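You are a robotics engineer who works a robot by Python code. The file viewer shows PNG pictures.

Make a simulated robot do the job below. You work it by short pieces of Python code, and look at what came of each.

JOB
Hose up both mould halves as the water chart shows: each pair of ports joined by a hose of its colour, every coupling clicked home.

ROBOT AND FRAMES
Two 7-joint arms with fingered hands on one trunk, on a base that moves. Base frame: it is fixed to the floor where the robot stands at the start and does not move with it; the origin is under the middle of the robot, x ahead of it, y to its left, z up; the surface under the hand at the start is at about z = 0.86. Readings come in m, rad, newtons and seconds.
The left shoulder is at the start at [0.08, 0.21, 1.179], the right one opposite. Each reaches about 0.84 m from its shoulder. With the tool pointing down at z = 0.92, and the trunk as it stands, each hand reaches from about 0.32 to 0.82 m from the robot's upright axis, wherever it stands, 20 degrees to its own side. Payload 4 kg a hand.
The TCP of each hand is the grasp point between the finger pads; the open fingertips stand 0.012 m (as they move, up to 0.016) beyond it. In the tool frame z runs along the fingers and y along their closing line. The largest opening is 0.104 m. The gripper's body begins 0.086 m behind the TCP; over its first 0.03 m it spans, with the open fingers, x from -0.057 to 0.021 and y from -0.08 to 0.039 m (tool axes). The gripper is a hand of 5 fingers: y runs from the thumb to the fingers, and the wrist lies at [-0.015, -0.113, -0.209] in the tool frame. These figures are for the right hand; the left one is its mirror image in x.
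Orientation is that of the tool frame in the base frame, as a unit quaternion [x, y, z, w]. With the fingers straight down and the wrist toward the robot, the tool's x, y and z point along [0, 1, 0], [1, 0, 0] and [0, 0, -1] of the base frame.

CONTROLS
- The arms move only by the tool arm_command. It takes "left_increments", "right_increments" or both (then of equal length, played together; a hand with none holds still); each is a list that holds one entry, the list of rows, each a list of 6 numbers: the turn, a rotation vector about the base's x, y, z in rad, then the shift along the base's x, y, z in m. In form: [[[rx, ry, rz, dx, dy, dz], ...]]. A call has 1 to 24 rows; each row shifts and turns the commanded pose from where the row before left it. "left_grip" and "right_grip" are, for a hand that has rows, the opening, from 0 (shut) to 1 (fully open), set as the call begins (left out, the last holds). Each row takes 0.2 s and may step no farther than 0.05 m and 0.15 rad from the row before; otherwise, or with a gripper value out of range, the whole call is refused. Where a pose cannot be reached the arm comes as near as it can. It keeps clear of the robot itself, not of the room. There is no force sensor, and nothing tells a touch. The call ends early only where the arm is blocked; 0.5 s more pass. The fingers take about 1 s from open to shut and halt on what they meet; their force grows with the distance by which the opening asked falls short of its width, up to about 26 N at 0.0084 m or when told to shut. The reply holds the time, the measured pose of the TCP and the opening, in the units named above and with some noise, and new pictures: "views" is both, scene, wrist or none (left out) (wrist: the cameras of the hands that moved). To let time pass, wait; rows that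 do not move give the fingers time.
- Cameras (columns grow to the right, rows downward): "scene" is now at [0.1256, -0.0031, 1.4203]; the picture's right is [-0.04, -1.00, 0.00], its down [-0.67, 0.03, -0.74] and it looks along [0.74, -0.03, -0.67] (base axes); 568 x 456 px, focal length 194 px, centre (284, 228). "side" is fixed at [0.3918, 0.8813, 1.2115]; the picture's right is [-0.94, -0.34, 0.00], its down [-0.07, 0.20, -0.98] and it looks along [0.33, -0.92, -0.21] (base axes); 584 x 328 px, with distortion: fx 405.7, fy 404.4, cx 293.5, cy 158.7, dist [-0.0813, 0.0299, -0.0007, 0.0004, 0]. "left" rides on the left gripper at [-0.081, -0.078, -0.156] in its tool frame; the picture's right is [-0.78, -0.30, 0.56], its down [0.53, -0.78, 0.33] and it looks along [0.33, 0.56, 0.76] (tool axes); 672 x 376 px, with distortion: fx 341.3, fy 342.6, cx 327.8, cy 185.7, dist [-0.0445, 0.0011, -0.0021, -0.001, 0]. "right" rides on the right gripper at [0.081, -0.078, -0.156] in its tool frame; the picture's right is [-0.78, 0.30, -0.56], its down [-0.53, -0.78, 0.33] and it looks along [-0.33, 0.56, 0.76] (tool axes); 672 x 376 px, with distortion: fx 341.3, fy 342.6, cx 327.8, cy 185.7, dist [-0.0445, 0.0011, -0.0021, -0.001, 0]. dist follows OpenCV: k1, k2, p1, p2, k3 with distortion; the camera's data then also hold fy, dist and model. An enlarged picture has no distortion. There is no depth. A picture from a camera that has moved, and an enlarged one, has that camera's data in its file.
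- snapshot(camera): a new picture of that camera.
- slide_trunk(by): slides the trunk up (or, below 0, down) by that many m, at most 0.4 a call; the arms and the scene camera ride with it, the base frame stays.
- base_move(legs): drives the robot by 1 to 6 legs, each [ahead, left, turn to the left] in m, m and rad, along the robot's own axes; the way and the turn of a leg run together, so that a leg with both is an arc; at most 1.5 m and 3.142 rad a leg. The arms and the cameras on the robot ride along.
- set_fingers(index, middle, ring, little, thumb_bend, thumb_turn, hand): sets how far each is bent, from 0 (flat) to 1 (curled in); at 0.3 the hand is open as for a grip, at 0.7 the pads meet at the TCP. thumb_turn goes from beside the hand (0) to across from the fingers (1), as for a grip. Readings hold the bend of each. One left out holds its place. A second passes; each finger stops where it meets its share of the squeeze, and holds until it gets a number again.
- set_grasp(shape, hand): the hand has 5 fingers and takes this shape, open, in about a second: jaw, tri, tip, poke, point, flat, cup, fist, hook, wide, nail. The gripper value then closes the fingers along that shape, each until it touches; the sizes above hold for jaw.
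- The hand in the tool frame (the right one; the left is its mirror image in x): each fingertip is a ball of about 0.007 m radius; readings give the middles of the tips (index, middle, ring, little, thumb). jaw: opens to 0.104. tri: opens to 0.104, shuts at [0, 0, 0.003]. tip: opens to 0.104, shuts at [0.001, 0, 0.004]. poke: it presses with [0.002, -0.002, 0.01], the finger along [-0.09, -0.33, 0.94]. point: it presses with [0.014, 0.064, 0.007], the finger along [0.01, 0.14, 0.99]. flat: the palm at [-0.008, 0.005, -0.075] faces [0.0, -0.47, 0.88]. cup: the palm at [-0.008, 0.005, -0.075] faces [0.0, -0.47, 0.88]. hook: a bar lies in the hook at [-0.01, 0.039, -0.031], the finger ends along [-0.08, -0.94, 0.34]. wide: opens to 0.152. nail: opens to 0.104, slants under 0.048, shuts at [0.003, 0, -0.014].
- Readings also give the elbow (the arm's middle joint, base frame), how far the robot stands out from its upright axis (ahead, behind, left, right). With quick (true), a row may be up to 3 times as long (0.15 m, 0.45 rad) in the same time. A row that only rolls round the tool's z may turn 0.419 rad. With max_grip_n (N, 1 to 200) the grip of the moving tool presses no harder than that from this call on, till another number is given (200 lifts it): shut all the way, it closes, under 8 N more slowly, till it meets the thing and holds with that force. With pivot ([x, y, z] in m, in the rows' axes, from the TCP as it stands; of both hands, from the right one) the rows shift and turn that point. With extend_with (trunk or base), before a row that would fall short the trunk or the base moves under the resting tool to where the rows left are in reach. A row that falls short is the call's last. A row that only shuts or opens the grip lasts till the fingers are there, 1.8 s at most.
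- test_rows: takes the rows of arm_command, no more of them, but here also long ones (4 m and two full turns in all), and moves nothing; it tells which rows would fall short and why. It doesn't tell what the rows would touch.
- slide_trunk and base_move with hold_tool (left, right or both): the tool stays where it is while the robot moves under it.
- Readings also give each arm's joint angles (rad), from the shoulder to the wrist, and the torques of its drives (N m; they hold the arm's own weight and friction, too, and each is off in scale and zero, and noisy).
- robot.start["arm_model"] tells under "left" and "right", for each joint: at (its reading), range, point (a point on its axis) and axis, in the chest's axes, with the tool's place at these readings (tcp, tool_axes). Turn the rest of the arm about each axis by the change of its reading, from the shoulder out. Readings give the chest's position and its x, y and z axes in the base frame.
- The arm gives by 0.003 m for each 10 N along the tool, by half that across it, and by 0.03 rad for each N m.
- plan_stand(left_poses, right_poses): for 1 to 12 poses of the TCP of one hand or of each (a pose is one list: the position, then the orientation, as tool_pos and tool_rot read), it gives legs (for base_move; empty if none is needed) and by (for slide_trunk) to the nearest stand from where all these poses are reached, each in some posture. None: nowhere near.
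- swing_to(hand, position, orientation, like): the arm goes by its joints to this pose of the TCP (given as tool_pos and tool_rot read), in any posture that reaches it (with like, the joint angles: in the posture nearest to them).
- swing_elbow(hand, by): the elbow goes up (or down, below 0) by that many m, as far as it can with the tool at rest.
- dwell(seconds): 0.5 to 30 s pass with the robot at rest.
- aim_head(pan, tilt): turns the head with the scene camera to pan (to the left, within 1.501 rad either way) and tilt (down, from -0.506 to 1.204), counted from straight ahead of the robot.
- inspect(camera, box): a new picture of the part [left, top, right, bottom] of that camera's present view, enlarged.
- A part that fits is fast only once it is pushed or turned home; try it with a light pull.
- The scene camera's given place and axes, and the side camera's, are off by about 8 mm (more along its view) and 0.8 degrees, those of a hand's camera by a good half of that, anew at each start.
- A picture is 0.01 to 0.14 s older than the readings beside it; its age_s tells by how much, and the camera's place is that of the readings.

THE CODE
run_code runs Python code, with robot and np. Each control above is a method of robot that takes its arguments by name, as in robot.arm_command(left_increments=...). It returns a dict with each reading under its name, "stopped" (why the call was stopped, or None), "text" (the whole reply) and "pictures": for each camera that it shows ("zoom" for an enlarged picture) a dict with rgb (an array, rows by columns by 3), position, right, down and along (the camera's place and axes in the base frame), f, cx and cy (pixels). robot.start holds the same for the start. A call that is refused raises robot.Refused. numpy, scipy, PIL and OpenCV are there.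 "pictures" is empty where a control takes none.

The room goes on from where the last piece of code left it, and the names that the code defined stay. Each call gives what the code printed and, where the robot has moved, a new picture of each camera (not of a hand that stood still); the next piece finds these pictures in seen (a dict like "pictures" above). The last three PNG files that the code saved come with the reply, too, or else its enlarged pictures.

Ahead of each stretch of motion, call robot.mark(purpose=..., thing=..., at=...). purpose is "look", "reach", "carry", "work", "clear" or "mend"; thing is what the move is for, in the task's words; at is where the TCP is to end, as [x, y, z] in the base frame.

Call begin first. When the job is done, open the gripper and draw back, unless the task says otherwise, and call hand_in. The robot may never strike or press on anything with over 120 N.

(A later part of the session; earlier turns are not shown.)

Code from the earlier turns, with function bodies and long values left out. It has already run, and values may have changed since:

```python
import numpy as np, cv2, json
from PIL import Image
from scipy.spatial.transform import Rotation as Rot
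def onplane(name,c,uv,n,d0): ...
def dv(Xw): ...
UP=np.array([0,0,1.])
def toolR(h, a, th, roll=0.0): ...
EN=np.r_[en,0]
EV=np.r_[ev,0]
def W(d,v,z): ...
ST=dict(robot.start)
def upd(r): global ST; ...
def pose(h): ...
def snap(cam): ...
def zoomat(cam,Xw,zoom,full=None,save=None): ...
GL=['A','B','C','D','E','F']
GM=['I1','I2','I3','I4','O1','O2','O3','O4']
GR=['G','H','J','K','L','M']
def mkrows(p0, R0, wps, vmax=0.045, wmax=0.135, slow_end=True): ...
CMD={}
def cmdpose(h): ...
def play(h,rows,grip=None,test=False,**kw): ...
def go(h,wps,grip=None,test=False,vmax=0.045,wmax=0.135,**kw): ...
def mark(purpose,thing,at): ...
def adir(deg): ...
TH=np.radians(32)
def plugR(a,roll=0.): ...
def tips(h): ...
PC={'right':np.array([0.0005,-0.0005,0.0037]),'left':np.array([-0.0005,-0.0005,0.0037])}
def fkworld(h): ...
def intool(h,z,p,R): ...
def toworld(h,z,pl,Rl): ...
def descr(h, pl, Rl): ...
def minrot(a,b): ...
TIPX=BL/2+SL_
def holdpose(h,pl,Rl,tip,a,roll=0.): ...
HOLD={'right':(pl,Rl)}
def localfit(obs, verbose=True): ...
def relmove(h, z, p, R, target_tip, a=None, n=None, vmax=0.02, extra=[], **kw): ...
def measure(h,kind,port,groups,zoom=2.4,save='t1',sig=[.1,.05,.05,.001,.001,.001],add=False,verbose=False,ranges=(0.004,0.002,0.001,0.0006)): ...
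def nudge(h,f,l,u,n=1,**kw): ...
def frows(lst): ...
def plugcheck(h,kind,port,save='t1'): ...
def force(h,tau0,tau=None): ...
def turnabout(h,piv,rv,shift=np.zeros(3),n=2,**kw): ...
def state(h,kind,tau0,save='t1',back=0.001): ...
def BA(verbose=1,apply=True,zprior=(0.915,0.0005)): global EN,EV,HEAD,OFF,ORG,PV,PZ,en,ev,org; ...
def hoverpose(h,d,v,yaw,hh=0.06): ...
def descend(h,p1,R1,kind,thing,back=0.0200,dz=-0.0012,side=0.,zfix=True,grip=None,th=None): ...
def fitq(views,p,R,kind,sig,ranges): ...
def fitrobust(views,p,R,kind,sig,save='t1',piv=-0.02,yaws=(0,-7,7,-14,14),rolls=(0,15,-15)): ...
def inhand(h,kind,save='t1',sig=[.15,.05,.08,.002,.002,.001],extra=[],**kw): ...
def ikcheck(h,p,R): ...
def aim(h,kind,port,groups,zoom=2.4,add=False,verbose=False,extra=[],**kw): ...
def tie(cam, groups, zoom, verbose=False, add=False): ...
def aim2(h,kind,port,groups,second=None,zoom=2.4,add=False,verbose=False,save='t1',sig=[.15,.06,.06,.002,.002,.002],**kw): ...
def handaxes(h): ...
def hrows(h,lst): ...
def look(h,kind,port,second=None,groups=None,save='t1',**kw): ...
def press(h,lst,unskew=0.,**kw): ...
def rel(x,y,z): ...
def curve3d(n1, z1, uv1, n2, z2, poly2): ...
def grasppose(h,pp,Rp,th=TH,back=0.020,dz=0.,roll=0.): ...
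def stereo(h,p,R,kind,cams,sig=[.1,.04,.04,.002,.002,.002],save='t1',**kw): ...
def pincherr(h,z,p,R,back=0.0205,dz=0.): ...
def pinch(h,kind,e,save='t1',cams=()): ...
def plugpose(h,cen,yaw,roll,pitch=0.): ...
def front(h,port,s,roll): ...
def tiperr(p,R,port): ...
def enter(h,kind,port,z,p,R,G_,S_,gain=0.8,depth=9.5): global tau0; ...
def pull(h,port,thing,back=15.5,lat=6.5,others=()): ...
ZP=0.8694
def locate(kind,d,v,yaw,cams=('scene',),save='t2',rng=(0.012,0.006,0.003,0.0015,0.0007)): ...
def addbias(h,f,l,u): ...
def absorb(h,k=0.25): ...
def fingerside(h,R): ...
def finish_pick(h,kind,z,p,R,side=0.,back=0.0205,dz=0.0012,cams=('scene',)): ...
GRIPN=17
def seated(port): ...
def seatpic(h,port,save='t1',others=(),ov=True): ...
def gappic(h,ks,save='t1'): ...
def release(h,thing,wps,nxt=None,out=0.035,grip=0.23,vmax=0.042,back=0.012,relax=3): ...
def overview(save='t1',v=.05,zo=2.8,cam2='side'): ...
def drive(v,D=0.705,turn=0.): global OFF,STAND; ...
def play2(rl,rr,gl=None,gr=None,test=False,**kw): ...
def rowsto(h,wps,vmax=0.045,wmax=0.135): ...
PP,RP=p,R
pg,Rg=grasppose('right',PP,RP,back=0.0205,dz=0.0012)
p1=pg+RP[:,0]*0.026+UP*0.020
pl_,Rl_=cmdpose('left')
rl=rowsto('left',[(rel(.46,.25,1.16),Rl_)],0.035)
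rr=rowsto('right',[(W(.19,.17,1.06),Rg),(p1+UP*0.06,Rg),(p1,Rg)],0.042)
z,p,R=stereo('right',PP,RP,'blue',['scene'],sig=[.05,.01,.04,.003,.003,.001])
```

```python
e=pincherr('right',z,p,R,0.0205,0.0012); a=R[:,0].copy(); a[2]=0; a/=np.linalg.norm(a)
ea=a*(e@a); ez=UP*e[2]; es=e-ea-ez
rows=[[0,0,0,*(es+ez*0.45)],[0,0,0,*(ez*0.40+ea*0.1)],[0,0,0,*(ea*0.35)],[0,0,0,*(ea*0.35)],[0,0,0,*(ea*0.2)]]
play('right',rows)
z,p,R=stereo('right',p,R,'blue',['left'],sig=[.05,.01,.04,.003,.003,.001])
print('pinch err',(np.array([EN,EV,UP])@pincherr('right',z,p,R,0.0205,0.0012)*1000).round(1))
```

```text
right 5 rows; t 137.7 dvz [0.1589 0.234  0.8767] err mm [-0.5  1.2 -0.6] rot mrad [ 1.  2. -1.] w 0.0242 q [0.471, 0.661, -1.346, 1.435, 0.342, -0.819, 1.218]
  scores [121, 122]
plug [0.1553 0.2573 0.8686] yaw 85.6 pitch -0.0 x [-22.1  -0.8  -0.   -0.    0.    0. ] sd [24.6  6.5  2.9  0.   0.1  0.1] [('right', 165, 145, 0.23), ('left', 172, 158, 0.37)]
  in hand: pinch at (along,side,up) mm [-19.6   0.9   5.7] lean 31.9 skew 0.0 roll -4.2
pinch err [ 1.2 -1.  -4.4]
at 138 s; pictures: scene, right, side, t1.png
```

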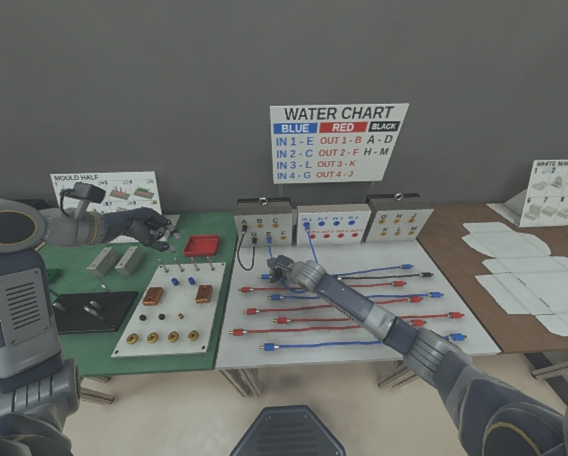

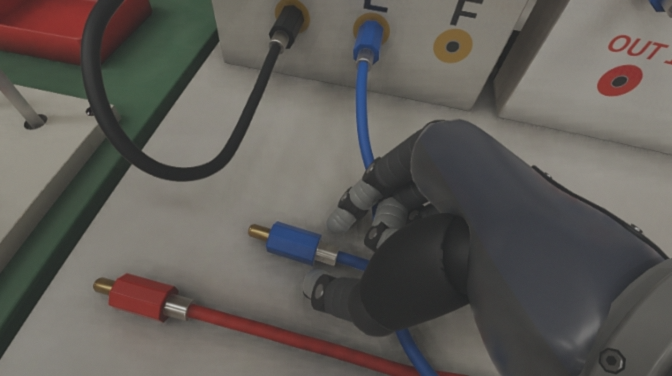

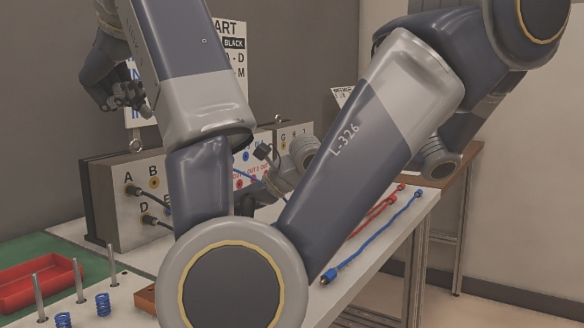

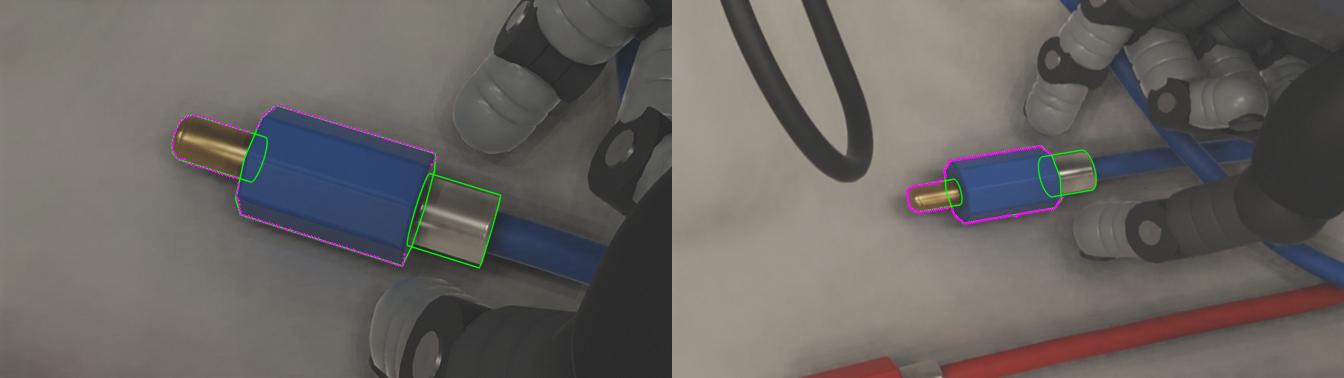

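```python
GRIPN=19
z,p,R=finish_pick('right','blue',z,p,R,dz=0.0015,cams=('left',))
```

```text
right 2 rows; t 138.4 dvz [0.1569 0.2326 0.8736] err mm [0.3 0.8 0.4] rot mrad [ 1.  2. -1.] w 0.0231 q [0.471, 0.66, -1.346, 1.422, 0.344, -0.806, 1.213]
right 1 rows; t 140.1 dvz [0.1572 0.2324 0.8737] err mm [-0.   0.5  0.5] rot mrad [ 1.  2. -2.] w 0.0013 q [0.473, 0.658, -1.344, 1.424, 0.342, -0.808, 1.215]
  tips [0.0023, 0.0078, 0.0049] [0.0001, -0.0113, 0.0029] tq [ 1.03 10.87  4.3   4.26 -0.39  0.7   0.01] [1.21, 10.42, 3.61, 4.35, -0.39, 0.7, -0.03]
  scores [113, 125, 129, 70]
plug [0.156  0.2571 0.8681] yaw 89.3 pitch 1.5 x [-9.5 -2.   0.7  0.   0.   0. ] sd [37.4  8.   3.4  0.   0.1  0.2] [('right', 169, 150, 0.26), ('left', 165, 17, 1.98)]
  in hand: pinch at (along,side,up) mm [-21.4  -0.1   3.3] lean 30.5 skew -3.9 roll -3.9
at 140 s; pictures: scene, right, side, t1.png
```

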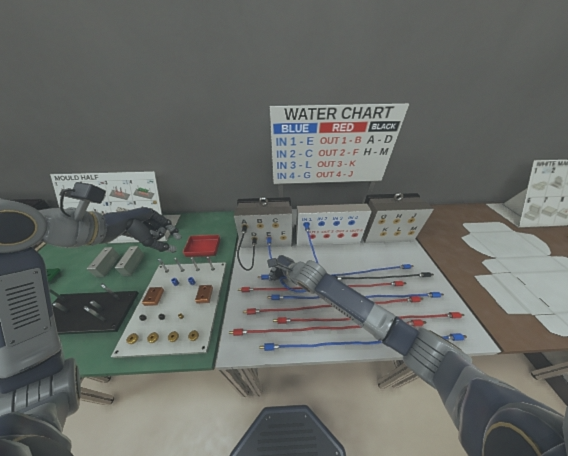

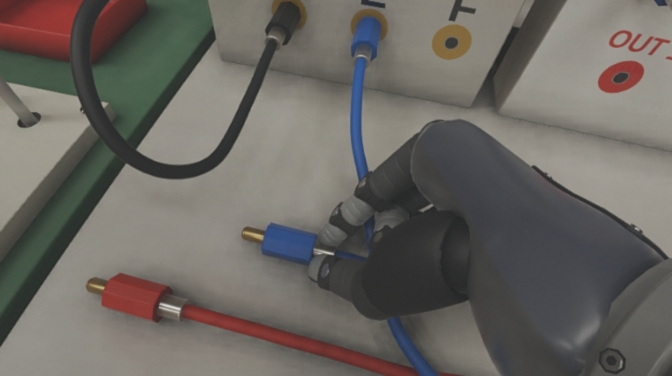

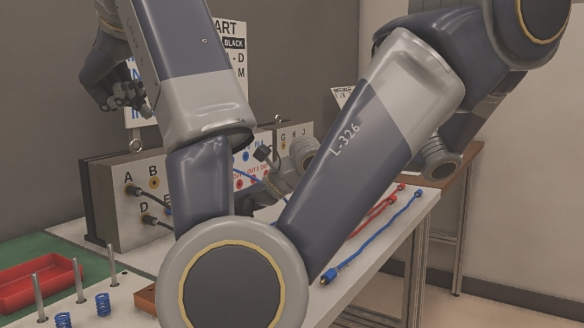

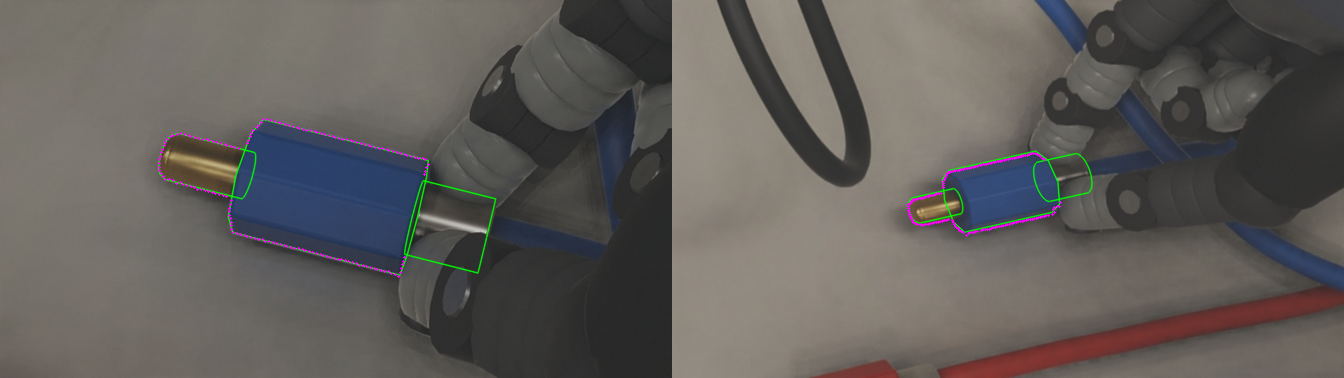

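```python
h='right'
w=[plugpose(h,W(.172,.252,.895),85,0),plugpose(h,W(.24,.24,.925),75,0),plugpose(h,W(.295,.185,.965),55,0)]
w2=[plugpose(h,W(.26,.06,1.04),25,0),plugpose(h,W(.13,-.02,1.02),3,0),front(h,'I3',0.018,0)]
for q in w+w2: print(ikcheck(h,*q))
mark('carry','left coupling of second blue hose to IN 3',w2[-1][0])
go(h,w,vmax=0.03)
overview(v=.1,zo=2.2,cam2='left')
```

```text
(array([ 0.47,  0.61, -1.29,  1.56,  0.22, -0.98,  1.29]), np.float64(0.0), np.float64(1.01))
(array([ 0.57,  0.36, -1.37,  1.88, -0.1 , -1.27,  1.42]), np.float64(0.0), np.float64(0.69))
(array([ 0.83,  0.04, -1.63,  2.15, -0.56, -1.58,  1.5 ]), np.float64(0.0), np.float64(0.41))
(array([-0.08,  0.32, -0.54,  2.21, -0.68, -2.01,  1.54]), np.float64(0.026), np.float64(0.0))
(array([ 0.19,  0.67, -0.67,  1.65, -0.44, -2.  ,  1.93]), np.float64(0.0), np.float64(0.01))
(array([ 0.15,  0.85, -0.68,  1.22, -0.32, -1.79,  2.1 ]), np.float64(0.0), np.float64(0.22))
right 8 rows; t 142.9 dvz [0.3097 0.1694 0.9705] err mm [-1.2  3.9 -0.7] rot mrad [-2.  3.  1.] w 0.0006 q [0.709, 0.206, -1.628, 2.155, -0.48, -1.676, 1.653]
at 143 s; pictures: scene, right, side, t1.png
```

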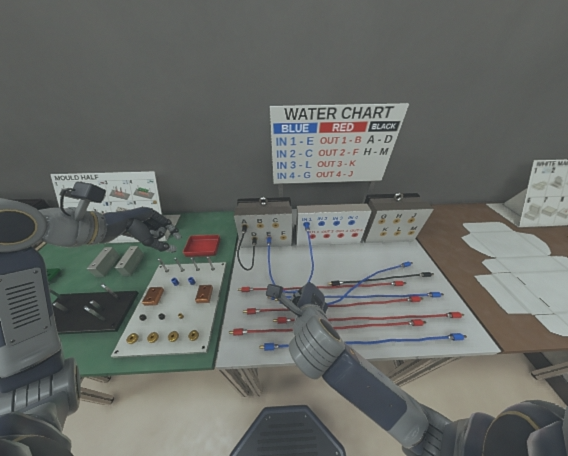

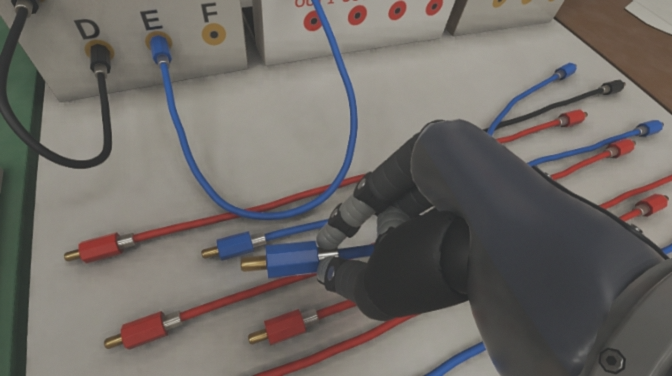

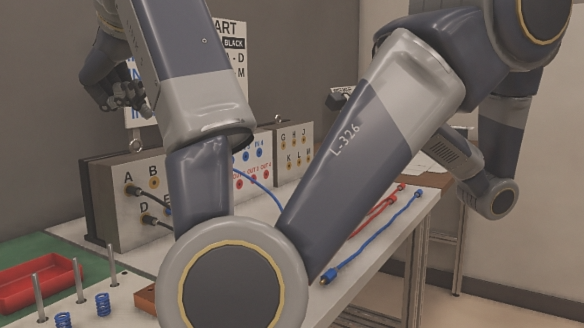

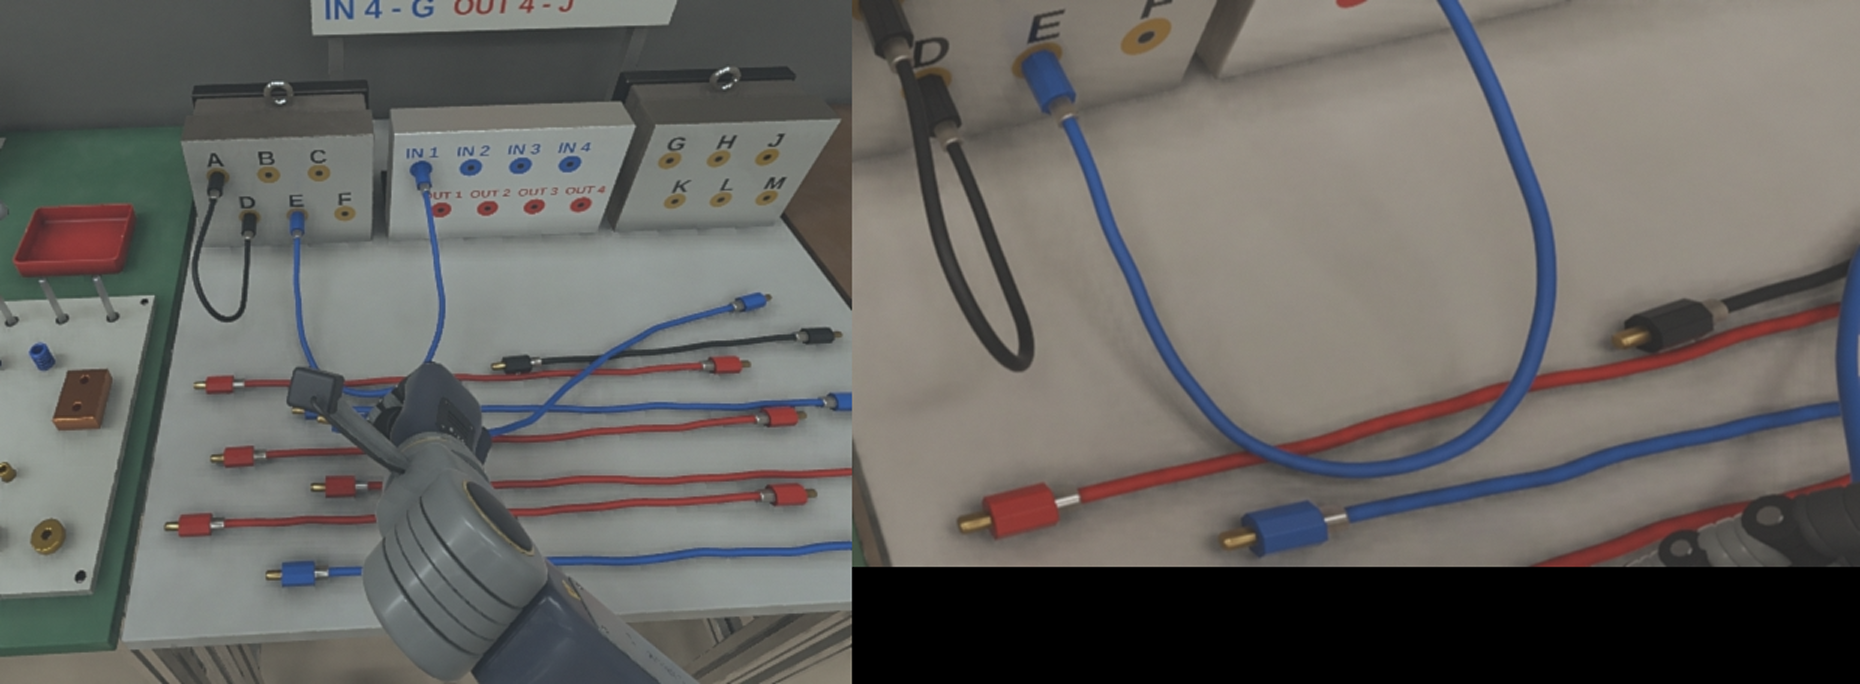

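```python
z,p,R=inhand(h,'blue')
w2=[plugpose(h,W(.225,.10,1.025),42,0),plugpose(h,W(.125,.0,1.025),15,0),front(h,'I3',0.018,0)]
for q in w2: print(ikcheck(h,*q))
go(h,w2,test=True,vmax=0.035)
```

```text
scores [12, 12, 17, 17]
plug [0.3029 0.1893 0.9638] yaw 69.3 pitch -0.6 x [-21.3 -11.1   0.7   0.1   0.   -0.2] sd [32.2 27.8  4.9  0.2  0.1  1. ] [('right', 59, 24, 1.48)]
  in hand: pinch at (along,side,up) mm [-18.4  -3.6   3.3] lean 30.8 skew -18.0 roll -26.6
(array([ 0.04,  0.44, -0.74,  2.03, -0.52, -2.01,  1.71]), np.float64(0.0), np.float64(0.0))
(array([ 0.03,  0.69, -0.51,  1.58, -0.54, -2.  ,  1.92]), np.float64(0.0), np.float64(0.01))
(array([-0.01,  0.93, -0.51,  1.  , -0.44, -1.87,  2.27]), np.float64(0.0), np.float64(0.13))
11 every row is in reach
right fingertips at the last pose, as now bent (base frame): [[0.802, -0.06, 0.99], [0.772, -0.03, 1.038], [0.758, -0.019, 1.036], [0.747, -0.012, 1.034], [0.806, -0.042, 0.988]]
at 143 s; pictures: scene, side, t1.png
```

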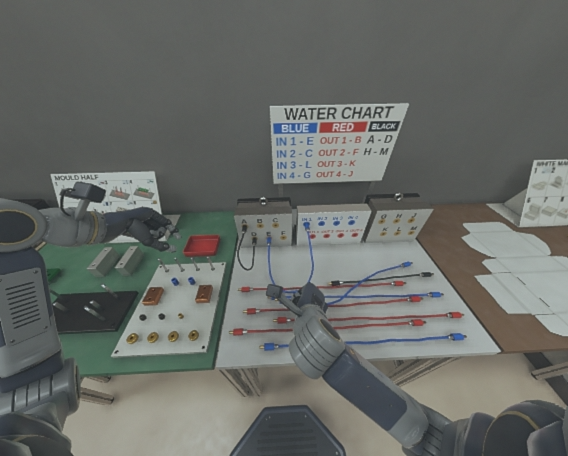

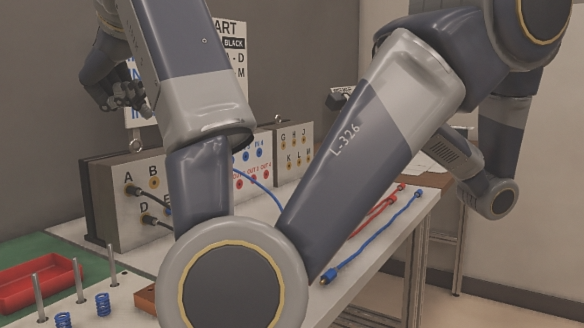

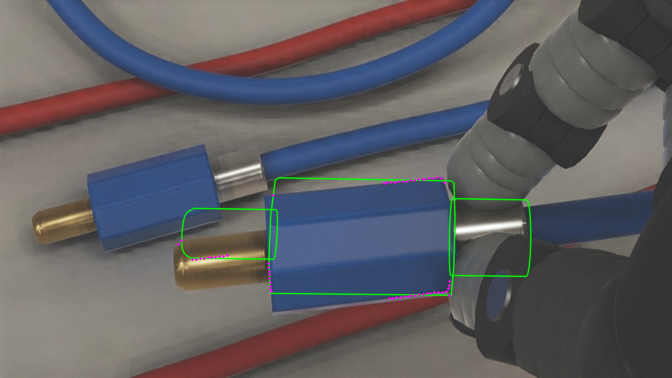

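```python
z,p,R=inhand(h,'blue',yaws=(0,5,10,15),sig=[.3,.1,.15,.003,.003,.001])
z,p,R=stereo(h,p,R,'blue',['left','scene'],sig=[.2,.1,.05,.002,.002,.002],rolls=(0,15,-15))
print(ST['right_fingertips'])
```

```text
scores [80, 77, 110, 112]
plug [0.3043 0.1907 0.9645] yaw 78.0 pitch 1.5 x [-31.  -19.  -14.5  -0.2  -1.1   1.5] sd [13.4 10.4  8.5  0.1  0.4  0.5] [('right', 176, 160, 0.28)]
  in hand: pinch at (along,side,up) mm [-19.3  -4.2   1.7] lean 28.5 skew -26.7 roll -51.5
  scores [125, 124, 94, 79]
plug [0.3053 0.1906 0.9667] yaw 77.3 pitch -0.4 x [ 0.2  2.1  2.4 -0.  -0.   0. ] sd [6.8 7.4 7.2 0.  0.1 0.1] [('right', 169, 161, 0.32), ('left', 143, 74, 0.87), ('scene', 42, 20, 1.14)]
  in hand: pinch at (along,side,up) mm [-19.2  -2.3  -0.8] lean 30.6 skew -26.0 roll -53.9
[[0.0029, 0.0069, 0.0047], [-0.0097, -0.0028, -0.0589], [-0.0252, -0.0045, -0.0667], [-0.0369, -0.0063, -0.0701], [-0.0043, -0.0099, 0.0029]]
at 143 s; pictures: t1.png
```

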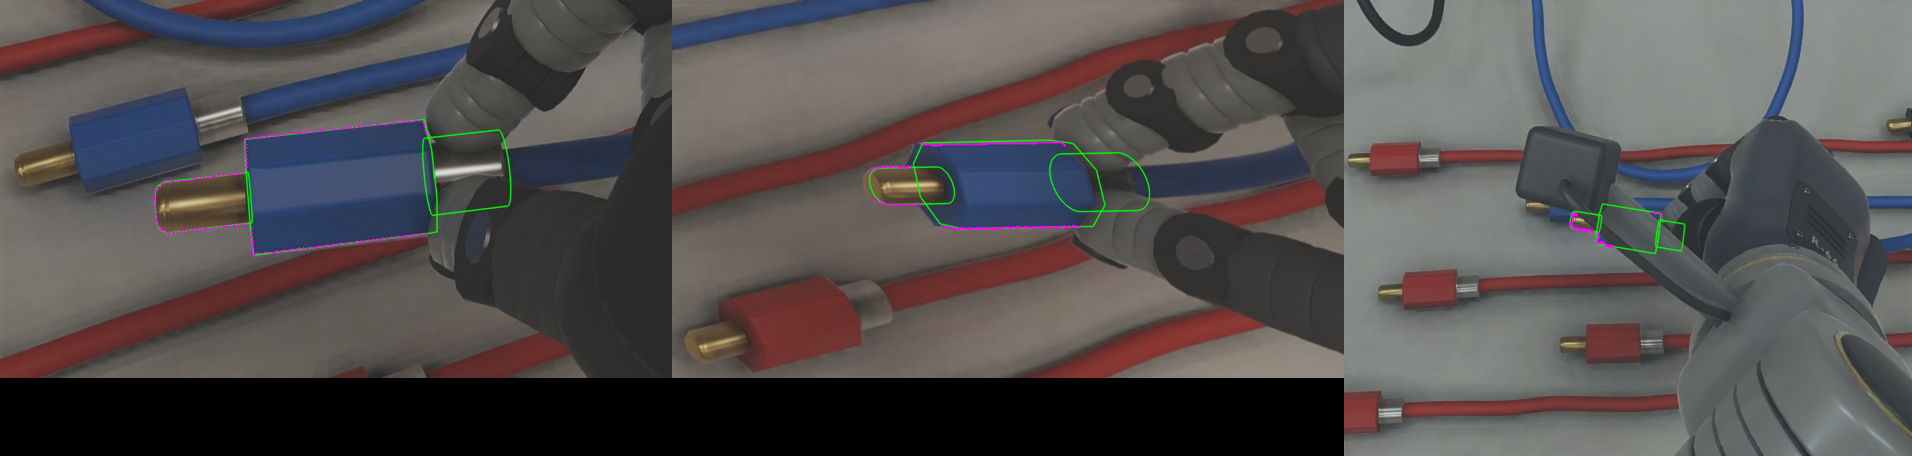

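```python
HOLD_ACT=HOLD[h]
def skewhold(h,deg):
    pl,Rl=HOLD[h]; piv=pl-Rl[:,0]*0.02; Rn=Rl@Rot.from_rotvec([0,0,0]).as_matrix()
    a=Rl[:,0]; ax=np.cross(a,[0,1,0]); ax/=np.linalg.norm(ax); Rn=Rot.from_rotvec(ax*np.radians(deg)).as_matrix()@Rl
    return piv+Rn[:,0]*0.02,Rn
HOLD[h]=skewhold(h,14); descr(h,*HOLD[h])
w2=[plugpose(h,W(.225,.10,1.025),50,0),plugpose(h,W(.13,.0,1.02),18,0),front(h,'I3',0.030,0)]
for q in w2: print(ikcheck(h,*q))
go(h,w2,vmax=0.035,grip=0.0,max_grip_n=12); absorb(h)
print(ST['right_fingertips'])
z,p,R=inhand(h,'blue',yaws=(0,-7,7,-14,14),sig=[.3,.1,.15,.003,.003,.002])
overview('t2',v=-.1,zo=2.4,cam2='left')
```

```text
in hand: pinch at (along,side,up) mm [-18.8  -2.2  -0.5] lean 30.6 skew -12.0 roll -61.6
(array([ 0.38,  0.43, -0.96,  2.12, -0.29, -1.85,  1.57]), np.float64(0.0), np.float64(0.16))
(array([ 0.21,  0.65, -0.68,  1.69, -0.41, -1.93,  1.86]), np.float64(0.0), np.float64(0.08))
(array([ 0.05,  0.85, -0.56,  1.16, -0.42, -1.86,  2.18]), np.float64(0.0), np.float64(0.15))
right 12 rows; t 145.8 dvz [ 0.0823 -0.0297  0.9876] err mm [-3.2  1.7 -2.2] rot mrad [-4.  2. -5.] w 0.0 q [0.136, 0.881, -0.744, 1.182, -0.286, -1.904, 2.26]
[[0.0032, -0.0038, 0.0011], [-0.0097, -0.0028, -0.0589], [-0.0247, -0.0038, -0.0646], [-0.0369, -0.0063, -0.0701], [-0.0076, 0.0027, -0.0011]]
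  scores [0, 0, 0, 0]
plug [ 0.0589 -0.0274  0.9834] yaw -0.3 pitch -0.1 x [0. 0. 0. 0. 0. 0.] sd [300. 100. 150.   3.   3.   2.] []
  in hand: pinch at (along,side,up) mm [-18.8  -2.2  -0.5] lean 30.6 skew -12.0 roll -61.6
at 146 s; pictures: scene, right, side, t2.png
```

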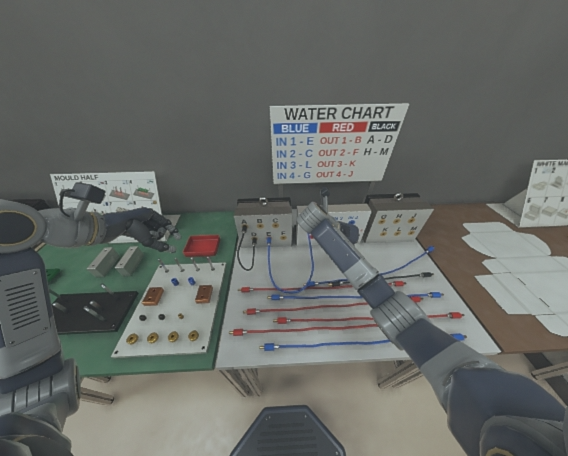

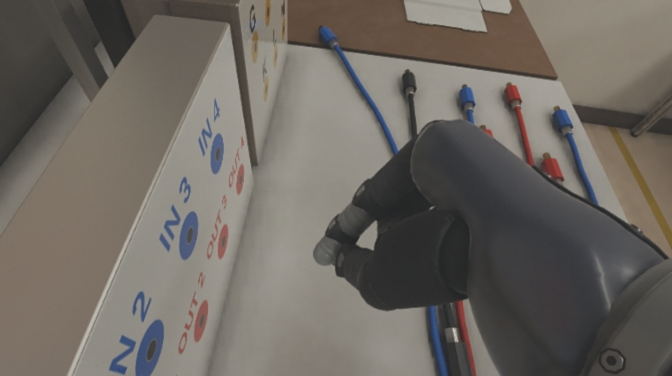

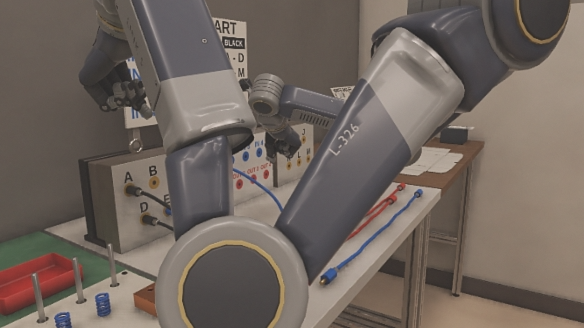

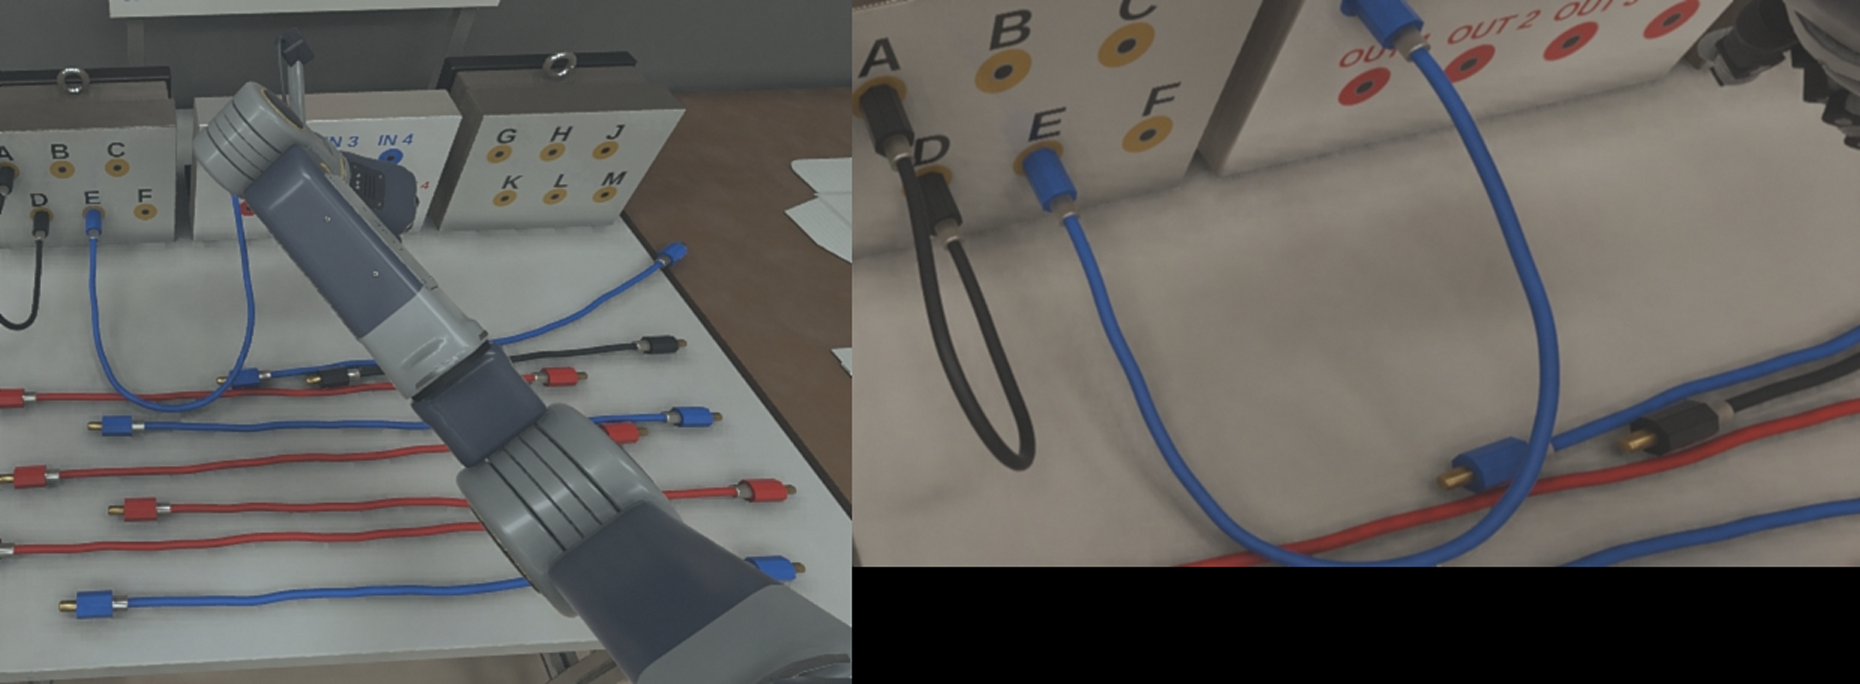

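```python
print([k for k in ST if 'right' in k]); print({k:ST[k] for k in ST if 'finger' in k and 'tips' not in k})
p,R=locate('blue',.187,.085,95,cams=('scene','left'),save='t1')
PP,RP=p,R
za=zoomat('scene',W(.19,.05,.87),6); zb=zoomat('right',W(.08,-.40,.87),4); zc=zoomat('scene',W(.08,-.40,.87),6)
Image.fromarray(np.hstack([za['rgb'],zc['rgb'],np.pad(zb['rgb'],((0,80),(0,0),(0,0)))])).save('t2.png')
```

```text
['right_tool_pos', 'right_tool_rot', 'right_grip_width', 'right_shape', 'right_bend', 'right_fingertips', 'right_joint angles', 'right_joint torques', 'right_elbow', "right joints allow a turn about the tool's z of"]
{}
plug [0.1948 0.0917 0.8694] yaw 94.7 pitch 0.1 x [-37.   -1.4  -6.    7.4   7.2   0. ] sd [30.8  4.8  5.3  0.2  0.1  0.2] [('scene', 71, 48, 0.53), ('left', 112, 92, 0.27)]
Traceback (most recent call last):
  File "code106", line 6, in <module>
    Image.fromarray(np.hstack([za['rgb'],zc['rgb'],np.pad(zb['rgb'],((0,80),(0,0),(0,0)))])).save('t2.png')
                    ~~~~~~~~~^^^^^^^^^^^^^^^^^^^^^^^^^^^^^^^^^^^^^^^^^^^^^^^^^^^^^^^^^^^^^^
ValueError: all the input array dimensions except for the concatenation axis must match exactly, but along dimension 0, the array at index 0 has size 456 and the array at index 2 has size 458
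at 146 s; pictures: t1.png
```

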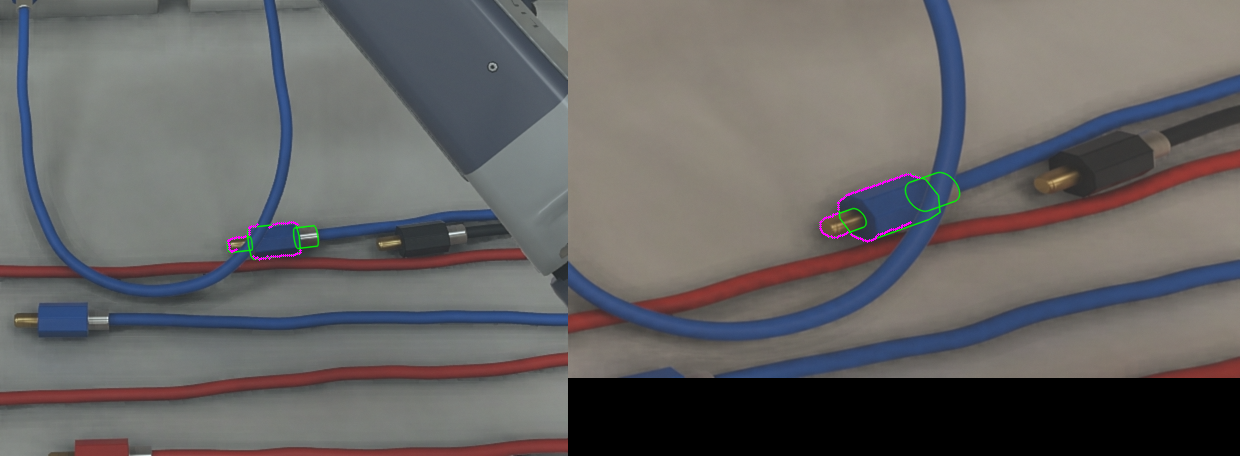

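```python
def montage(ims,save,sc=1.0):
    ims=[i['rgb'] if isinstance(i,dict) else i for i in ims]; H_=max(i.shape[0] for i in ims)
    im=np.hstack([np.pad(i,((0,H_-i.shape[0]),(0,0),(0,0))) for i in ims])
    if sc!=1: im=cv2.resize(im,None,fx=sc,fy=sc,interpolation=cv2.INTER_CUBIC)
    Image.fromarray(im).save(save+'.png')
montage([za,zc,zb],'t2')
print(ST['right_bend'],ST['left_bend'],ST['left_fingertips'])
for uv in [(300,262),(340,263),(420,262)]: print(dv(onplane('scene',za,uv,UP,.8645)))
```

```text
[0.73, 1.0, 1.0, 1.0, 0.74, 1.0] [0.59, 0.93, 0.95, 0.96, 0.61, 1.0] [[-0.0003, 0.02, 0.005], [0.0089, -0.0044, -0.048], [0.0247, -0.0066, -0.0552], [0.036, -0.0081, -0.0626], [-0.0004, -0.0209, 0.0025]]
[0.2087 0.043  0.8645]
[0.2105 0.0194 0.8645]
[ 0.2122 -0.0283  0.8645]
at 146 s; pictures: t2.png
```

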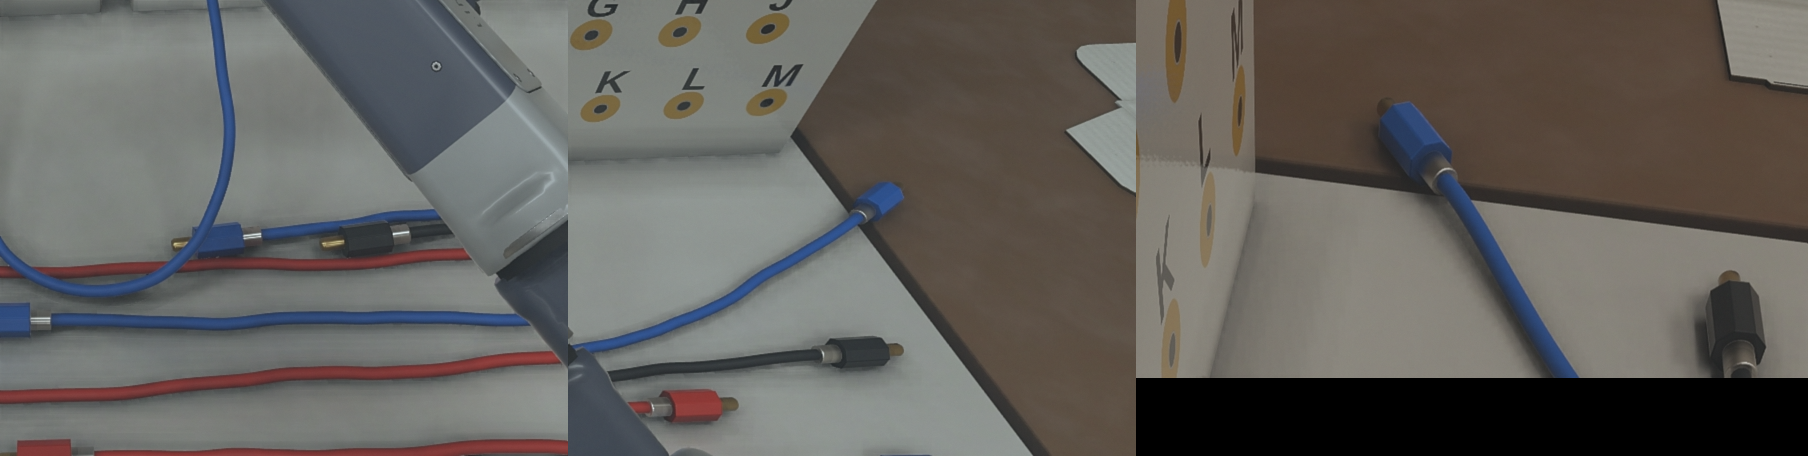

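```python
pg,Rg=grasppose('right',PP,RP,back=0.0205,dz=0.0015,roll=np.radians(7))
mark('mend','dropped left coupling of second blue hose',pg)
r=upd(robot.set_fingers(index=0.60,thumb_bend=0.61,thumb_turn=0.95,hand='right'))
print(r['text'])
```

```text
time_s: 147.1
left_tool_pos: [0.7341, 0.4533, 1.1604]
left_tool_rot: [0.725, 0.632, -0.207, 0.179]
left_grip_width: 0.0224
left_shape: tip
left_bend: [0.59, 0.93, 0.95, 0.96, 0.61, 1.0]
left_fingertips: [[-0.0003, 0.02, 0.005], [0.0089, -0.0044, -0.048], [0.0247, -0.0066, -0.0552], [0.036, -0.0081, -0.0626], [-0.0004, -0.0209, 0.0025]]
left_joint angles: [1.002, 0.925, -0.548, 1.946, 1.169, -1.787, 0.63]
left_joint torques: [1.19, 13.47, 2.58, 2.84, 0.16, 1.01, 0.05]
left_elbow: [0.5126, 0.6677, 1.0691]
right_tool_pos: [0.7878, -0.0496, 0.9878]
right_tool_rot: [0.942, -0.205, 0.257, 0.06]
right_grip_width: 0.005
right_shape: fingers
right_bend: [0.72, 1.0, 1.0, 1.0, 0.61, 0.98]
right_fingertips: [[0.0044, -0.0007, 0.0009], [-0.0097, -0.0028, -0.0589], [-0.0247, -0.0038, -0.0646], [-0.0369, -0.0063, -0.0701], [0.0063, -0.0197, 0.0037]]
right_joint angles: [0.138, 0.88, -0.744, 1.183, -0.286, -1.904, 2.257]
right_joint torques: [1.05, 17.75, 2.15, 4.06, -1.09, -0.02, 0.04]
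right_elbow: [0.4646, -0.0046, 1.0621]
trunk travel left (down, up): [-0.637, 0.203]
robot x, y, heading: [0.2294, 0.3073, -0.222]
stands out: [0.649, 0.27, 0.478, 0.326]
chest position: [0.2318, 0.3105, 1.2633]
chest axes: [[0.9753, -0.2209, -0.0027], [0.2209, 0.9753, -0.0007], [0.0028, 0.0001, 1.0]]
head pan, tilt: [-0.038, 0.731]
at 147 s; pictures: scene, right, side
```

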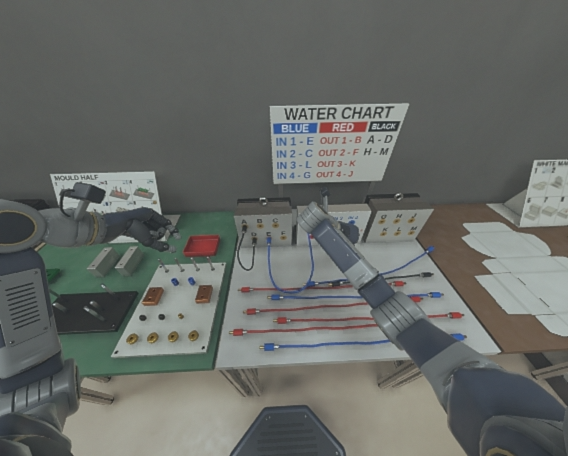

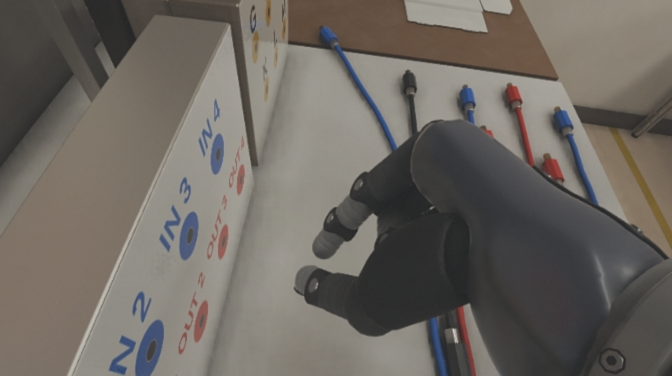

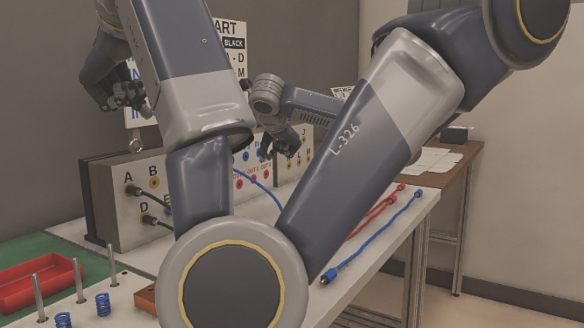

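```python
r=robot.snapshot(camera='right'); print(r['text'])
zoomat('right',pose('right')[0],3,save='t1');
```

```text
taken
at 147 s; pictures: t1.png
```

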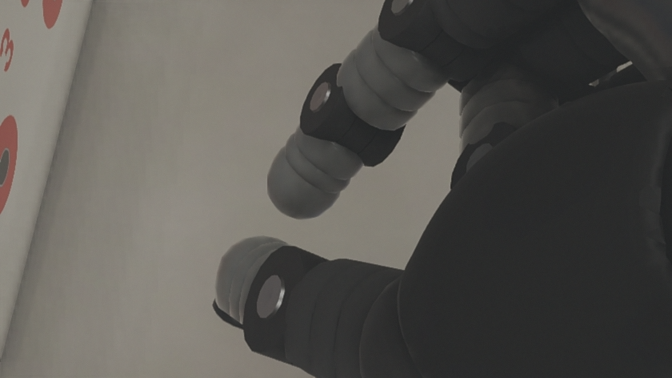

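```python
fs=fingerside(h,RP)
p1=pg+fs*0.005+UP*0.008
w=[(W(.15,-.01,.995),toolR(h,adir(45),TH,0)),(p1-Rg[:,2]*0.05,Rg),(p1,Rg)]
for q in w: print(ikcheck(h,*q))
go(h,w,grip=0.23,vmax=0.04,wmax=0.145); absorb(h)
print(ST['right_shape'],ST['right_bend'],ST['right_fingertips'])
z,p,R=stereo(h,PP,RP,'blue',['left'],sig=[.05,.01,.04,.003,.003,.001])
print('pinch err',(np.array([EN,EV,UP])@pincherr('right',z,p,R,0.0205,0.0012)*1000).round(1))
```

```text
(array([ 0.77,  0.49, -0.94,  1.87,  0.07, -1.38,  1.26]), np.float64(0.0), np.float64(0.63))
(array([ 0.92,  0.63, -1.07,  1.53,  0.96, -1.2 ,  0.32]), np.float64(0.0), np.float64(0.81))
(array([ 0.92,  0.54, -1.14,  1.49,  0.89, -1.09,  0.31]), np.float64(0.0), np.float64(0.91))
right 16 rows; t 151.3 dvz [0.188  0.0701 0.8828] err mm [-0.9  0.7  1.1] rot mrad [-4.  3.  1.] w 0.0232 q [0.899, 0.503, -1.079, 1.513, 0.848, -1.134, 0.29]
tip [0.6, 0.93, 0.95, 0.96, 0.61, 1.0] [[-0.0003, 0.0197, 0.0042], [-0.008, -0.0042, -0.0466], [-0.0244, -0.0072, -0.0548], [-0.0356, -0.0089, -0.0612], [-0.0007, -0.0201, 0.0034]]
  scores [23, 20]
plug [0.1932 0.0904 0.8678] yaw 96.9 pitch -0.7 x [-5.1  4.7 -0.9 -0.   0.  -0.1] sd [20.3  8.   3.5  0.1  0.1  0.2] [('right', 87, 31, 1.39), ('left', 121, 70, 0.88)]
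  in hand: pinch at (along,side,up) mm [-19.6  -4.   12. ] lean 32.8 skew -2.1 roll -11.2
pinch err [ -3.   -1.4 -11.1]
at 151 s; pictures: scene, right, side, t1.png
```

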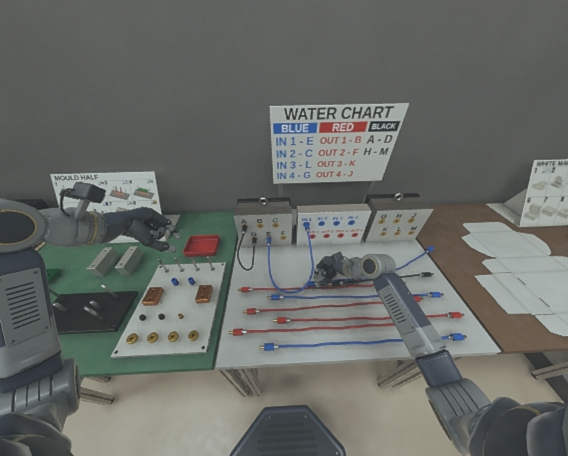

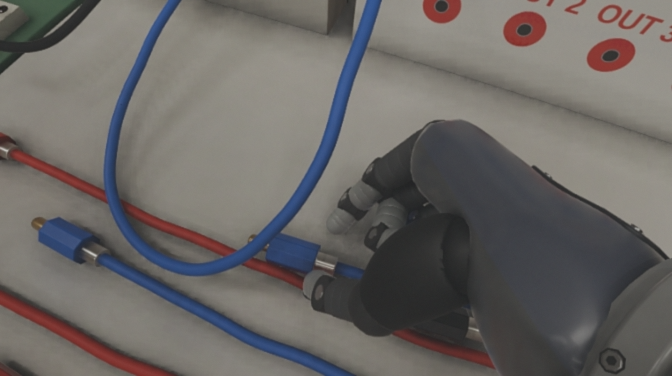

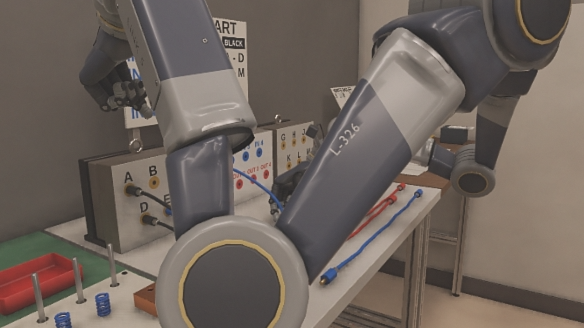

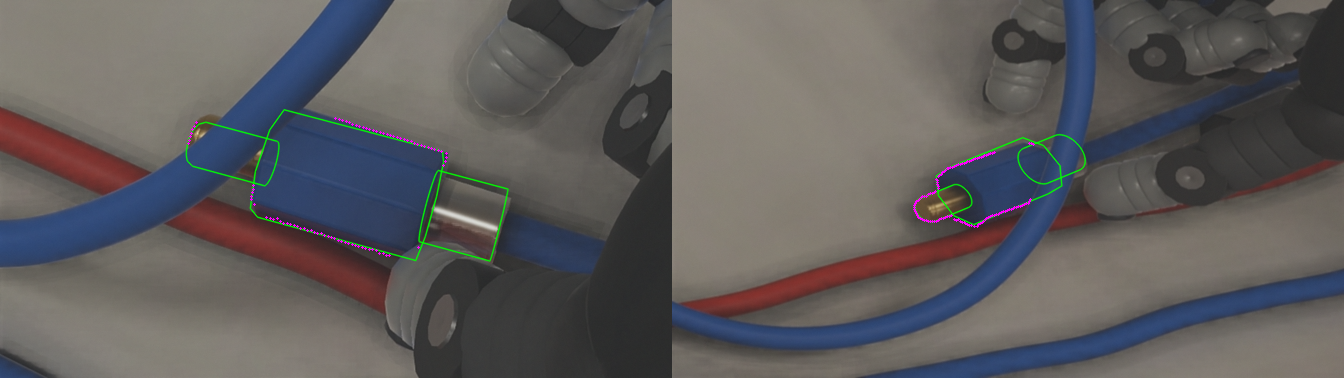

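```python
z=zoomat(h,PP,3.6)
p,R=fitrobust([(h,z)],np.r_[PP[:2],ZP-0.0003],plugR(RP[:,0]),'blue',[.1,.005,.08,.004,.004,.0002],save='t1',yaws=(0,-3,3,-6))
HOLD[h]=intool(h,z,p,R); descr(h,*HOLD[h])
print('pinch err',(np.array([EN,EV,UP])@pincherr('right',z,p,R,0.0205,0.0012)*1000).round(1))
```

```text
scores [75, 79, 78, 71]
plug [0.1933 0.0899 0.8693] yaw 94.7 pitch 0.3 x [ 4.8  0.   0.1 -0.   0.   0.1] sd [63.7  4.6  3.6  0.1  0.1  0.2] [('right', 110, 96, 0.26)]
  in hand: pinch at (along,side,up) mm [-18.7  -2.6  11.5] lean 31.5 skew -0.0 roll -0.0
pinch err [-3.8 -2.  -9.9]
at 151 s; pictures: t1.png
```

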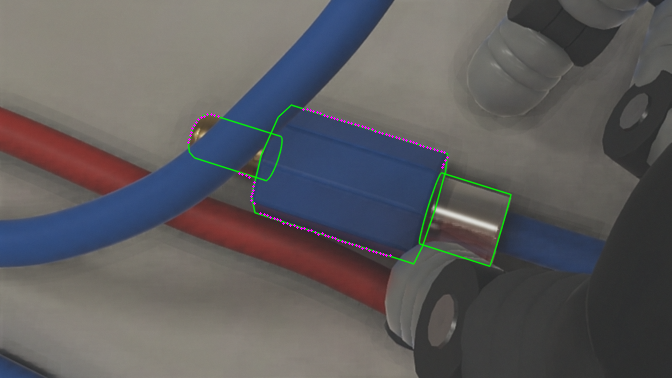

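```python
def finish_pick(h,kind,z,p,R,side=0.,back=0.0205,dz=0.0012,cams=('scene',)):
    e=pincherr(h,z,p,R,back,dz); fs=fingerside(h,R); e=e+fs*side; ez=UP*e[2]; eh=e-ez
    _,Rw=pose(h)
    if side>0.0065:
        e1=e-fs*(side-0.0065)+UP*0.0015; e1z=UP*e1[2]; e1h=e1-e1z
        rows=[e1h*0.85+e1z*0.45,e1h*0.15+e1z*0.55,e-e1]
    else: rows=[eh*0.7+ez*0.35,eh*0.3+ez*0.65]
    play(h,[[0,0,0,*r] for r in rows])
    t0=np.array(ST[h+'_joint torques'])
    play(h,[[0]*6],grip=0.0,max_grip_n=GRIPN)
    print('  tips',ST[h+'_fingertips'][0],ST[h+'_fingertips'][4],'bend',ST[h+'_bend'],'tq',t0,ST[h+'_joint torques'])
    pl,Rl=HOLD[h]; pl=pl-Rw.T@e; pl=pl-np.array([0,1,0])*((pl+Rl[:,0]*-0.02)[1]-PC[h][1]); HOLD[h]=(pl,Rl)
    c=snap(h); p,R=toworld(h,c,pl,Rl)
    return stereo(h,p,R,kind,list(cams),sig=[.15,.02,.08,.002,.002,.001],yaws=(0,-7,7,-14,14),rolls=(0,15,-15))
GRIPN=13
z,p,R=finish_pick(h,'blue',z,p,R,side=0.0095,dz=0.0012,cams=())
```

```text
right 3 rows; t 152.4 dvz [0.1815 0.0691 0.8743] err mm [0.2 0.8 2.3] rot mrad [0. 2. 2.] w 0.0247 q [0.874, 0.517, -1.068, 1.464, 0.867, -1.107, 0.269]
right 1 rows; t 154.0 dvz [0.1813 0.0691 0.8745] err mm [0.3 0.8 2.5] rot mrad [ 2.  4. -2.] w 0.0001 q [0.873, 0.517, -1.068, 1.466, 0.866, -1.108, 0.272]
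  tips [0.0014, 0.0018, 0.0032] [0.001, -0.0177, 0.003] bend [0.71, 0.94, 0.96, 0.97, 0.63, 1.0] tq [0.34 8.92 2.08 3.84 0.02 0.82 0.  ] [0.45, 8.46, 1.82, 4.62, 0.18, 0.75, -0.01]
  scores [43, 53, 60, 49]
plug [0.1912 0.0891 0.871 ] yaw 93.0 pitch -0.4 x [11.6 -3.9  7.5 -0.2  0.1  0. ] sd [44.8 16.4 27.7  0.6  1.1  0.7] [('right', 82, 76, 0.22)]
  in hand: pinch at (along,side,up) mm [-19.3  -6.    6.5] lean 32.1 skew 1.7 roll 36.9
at 154 s; pictures: scene, right, side, t1.png
```

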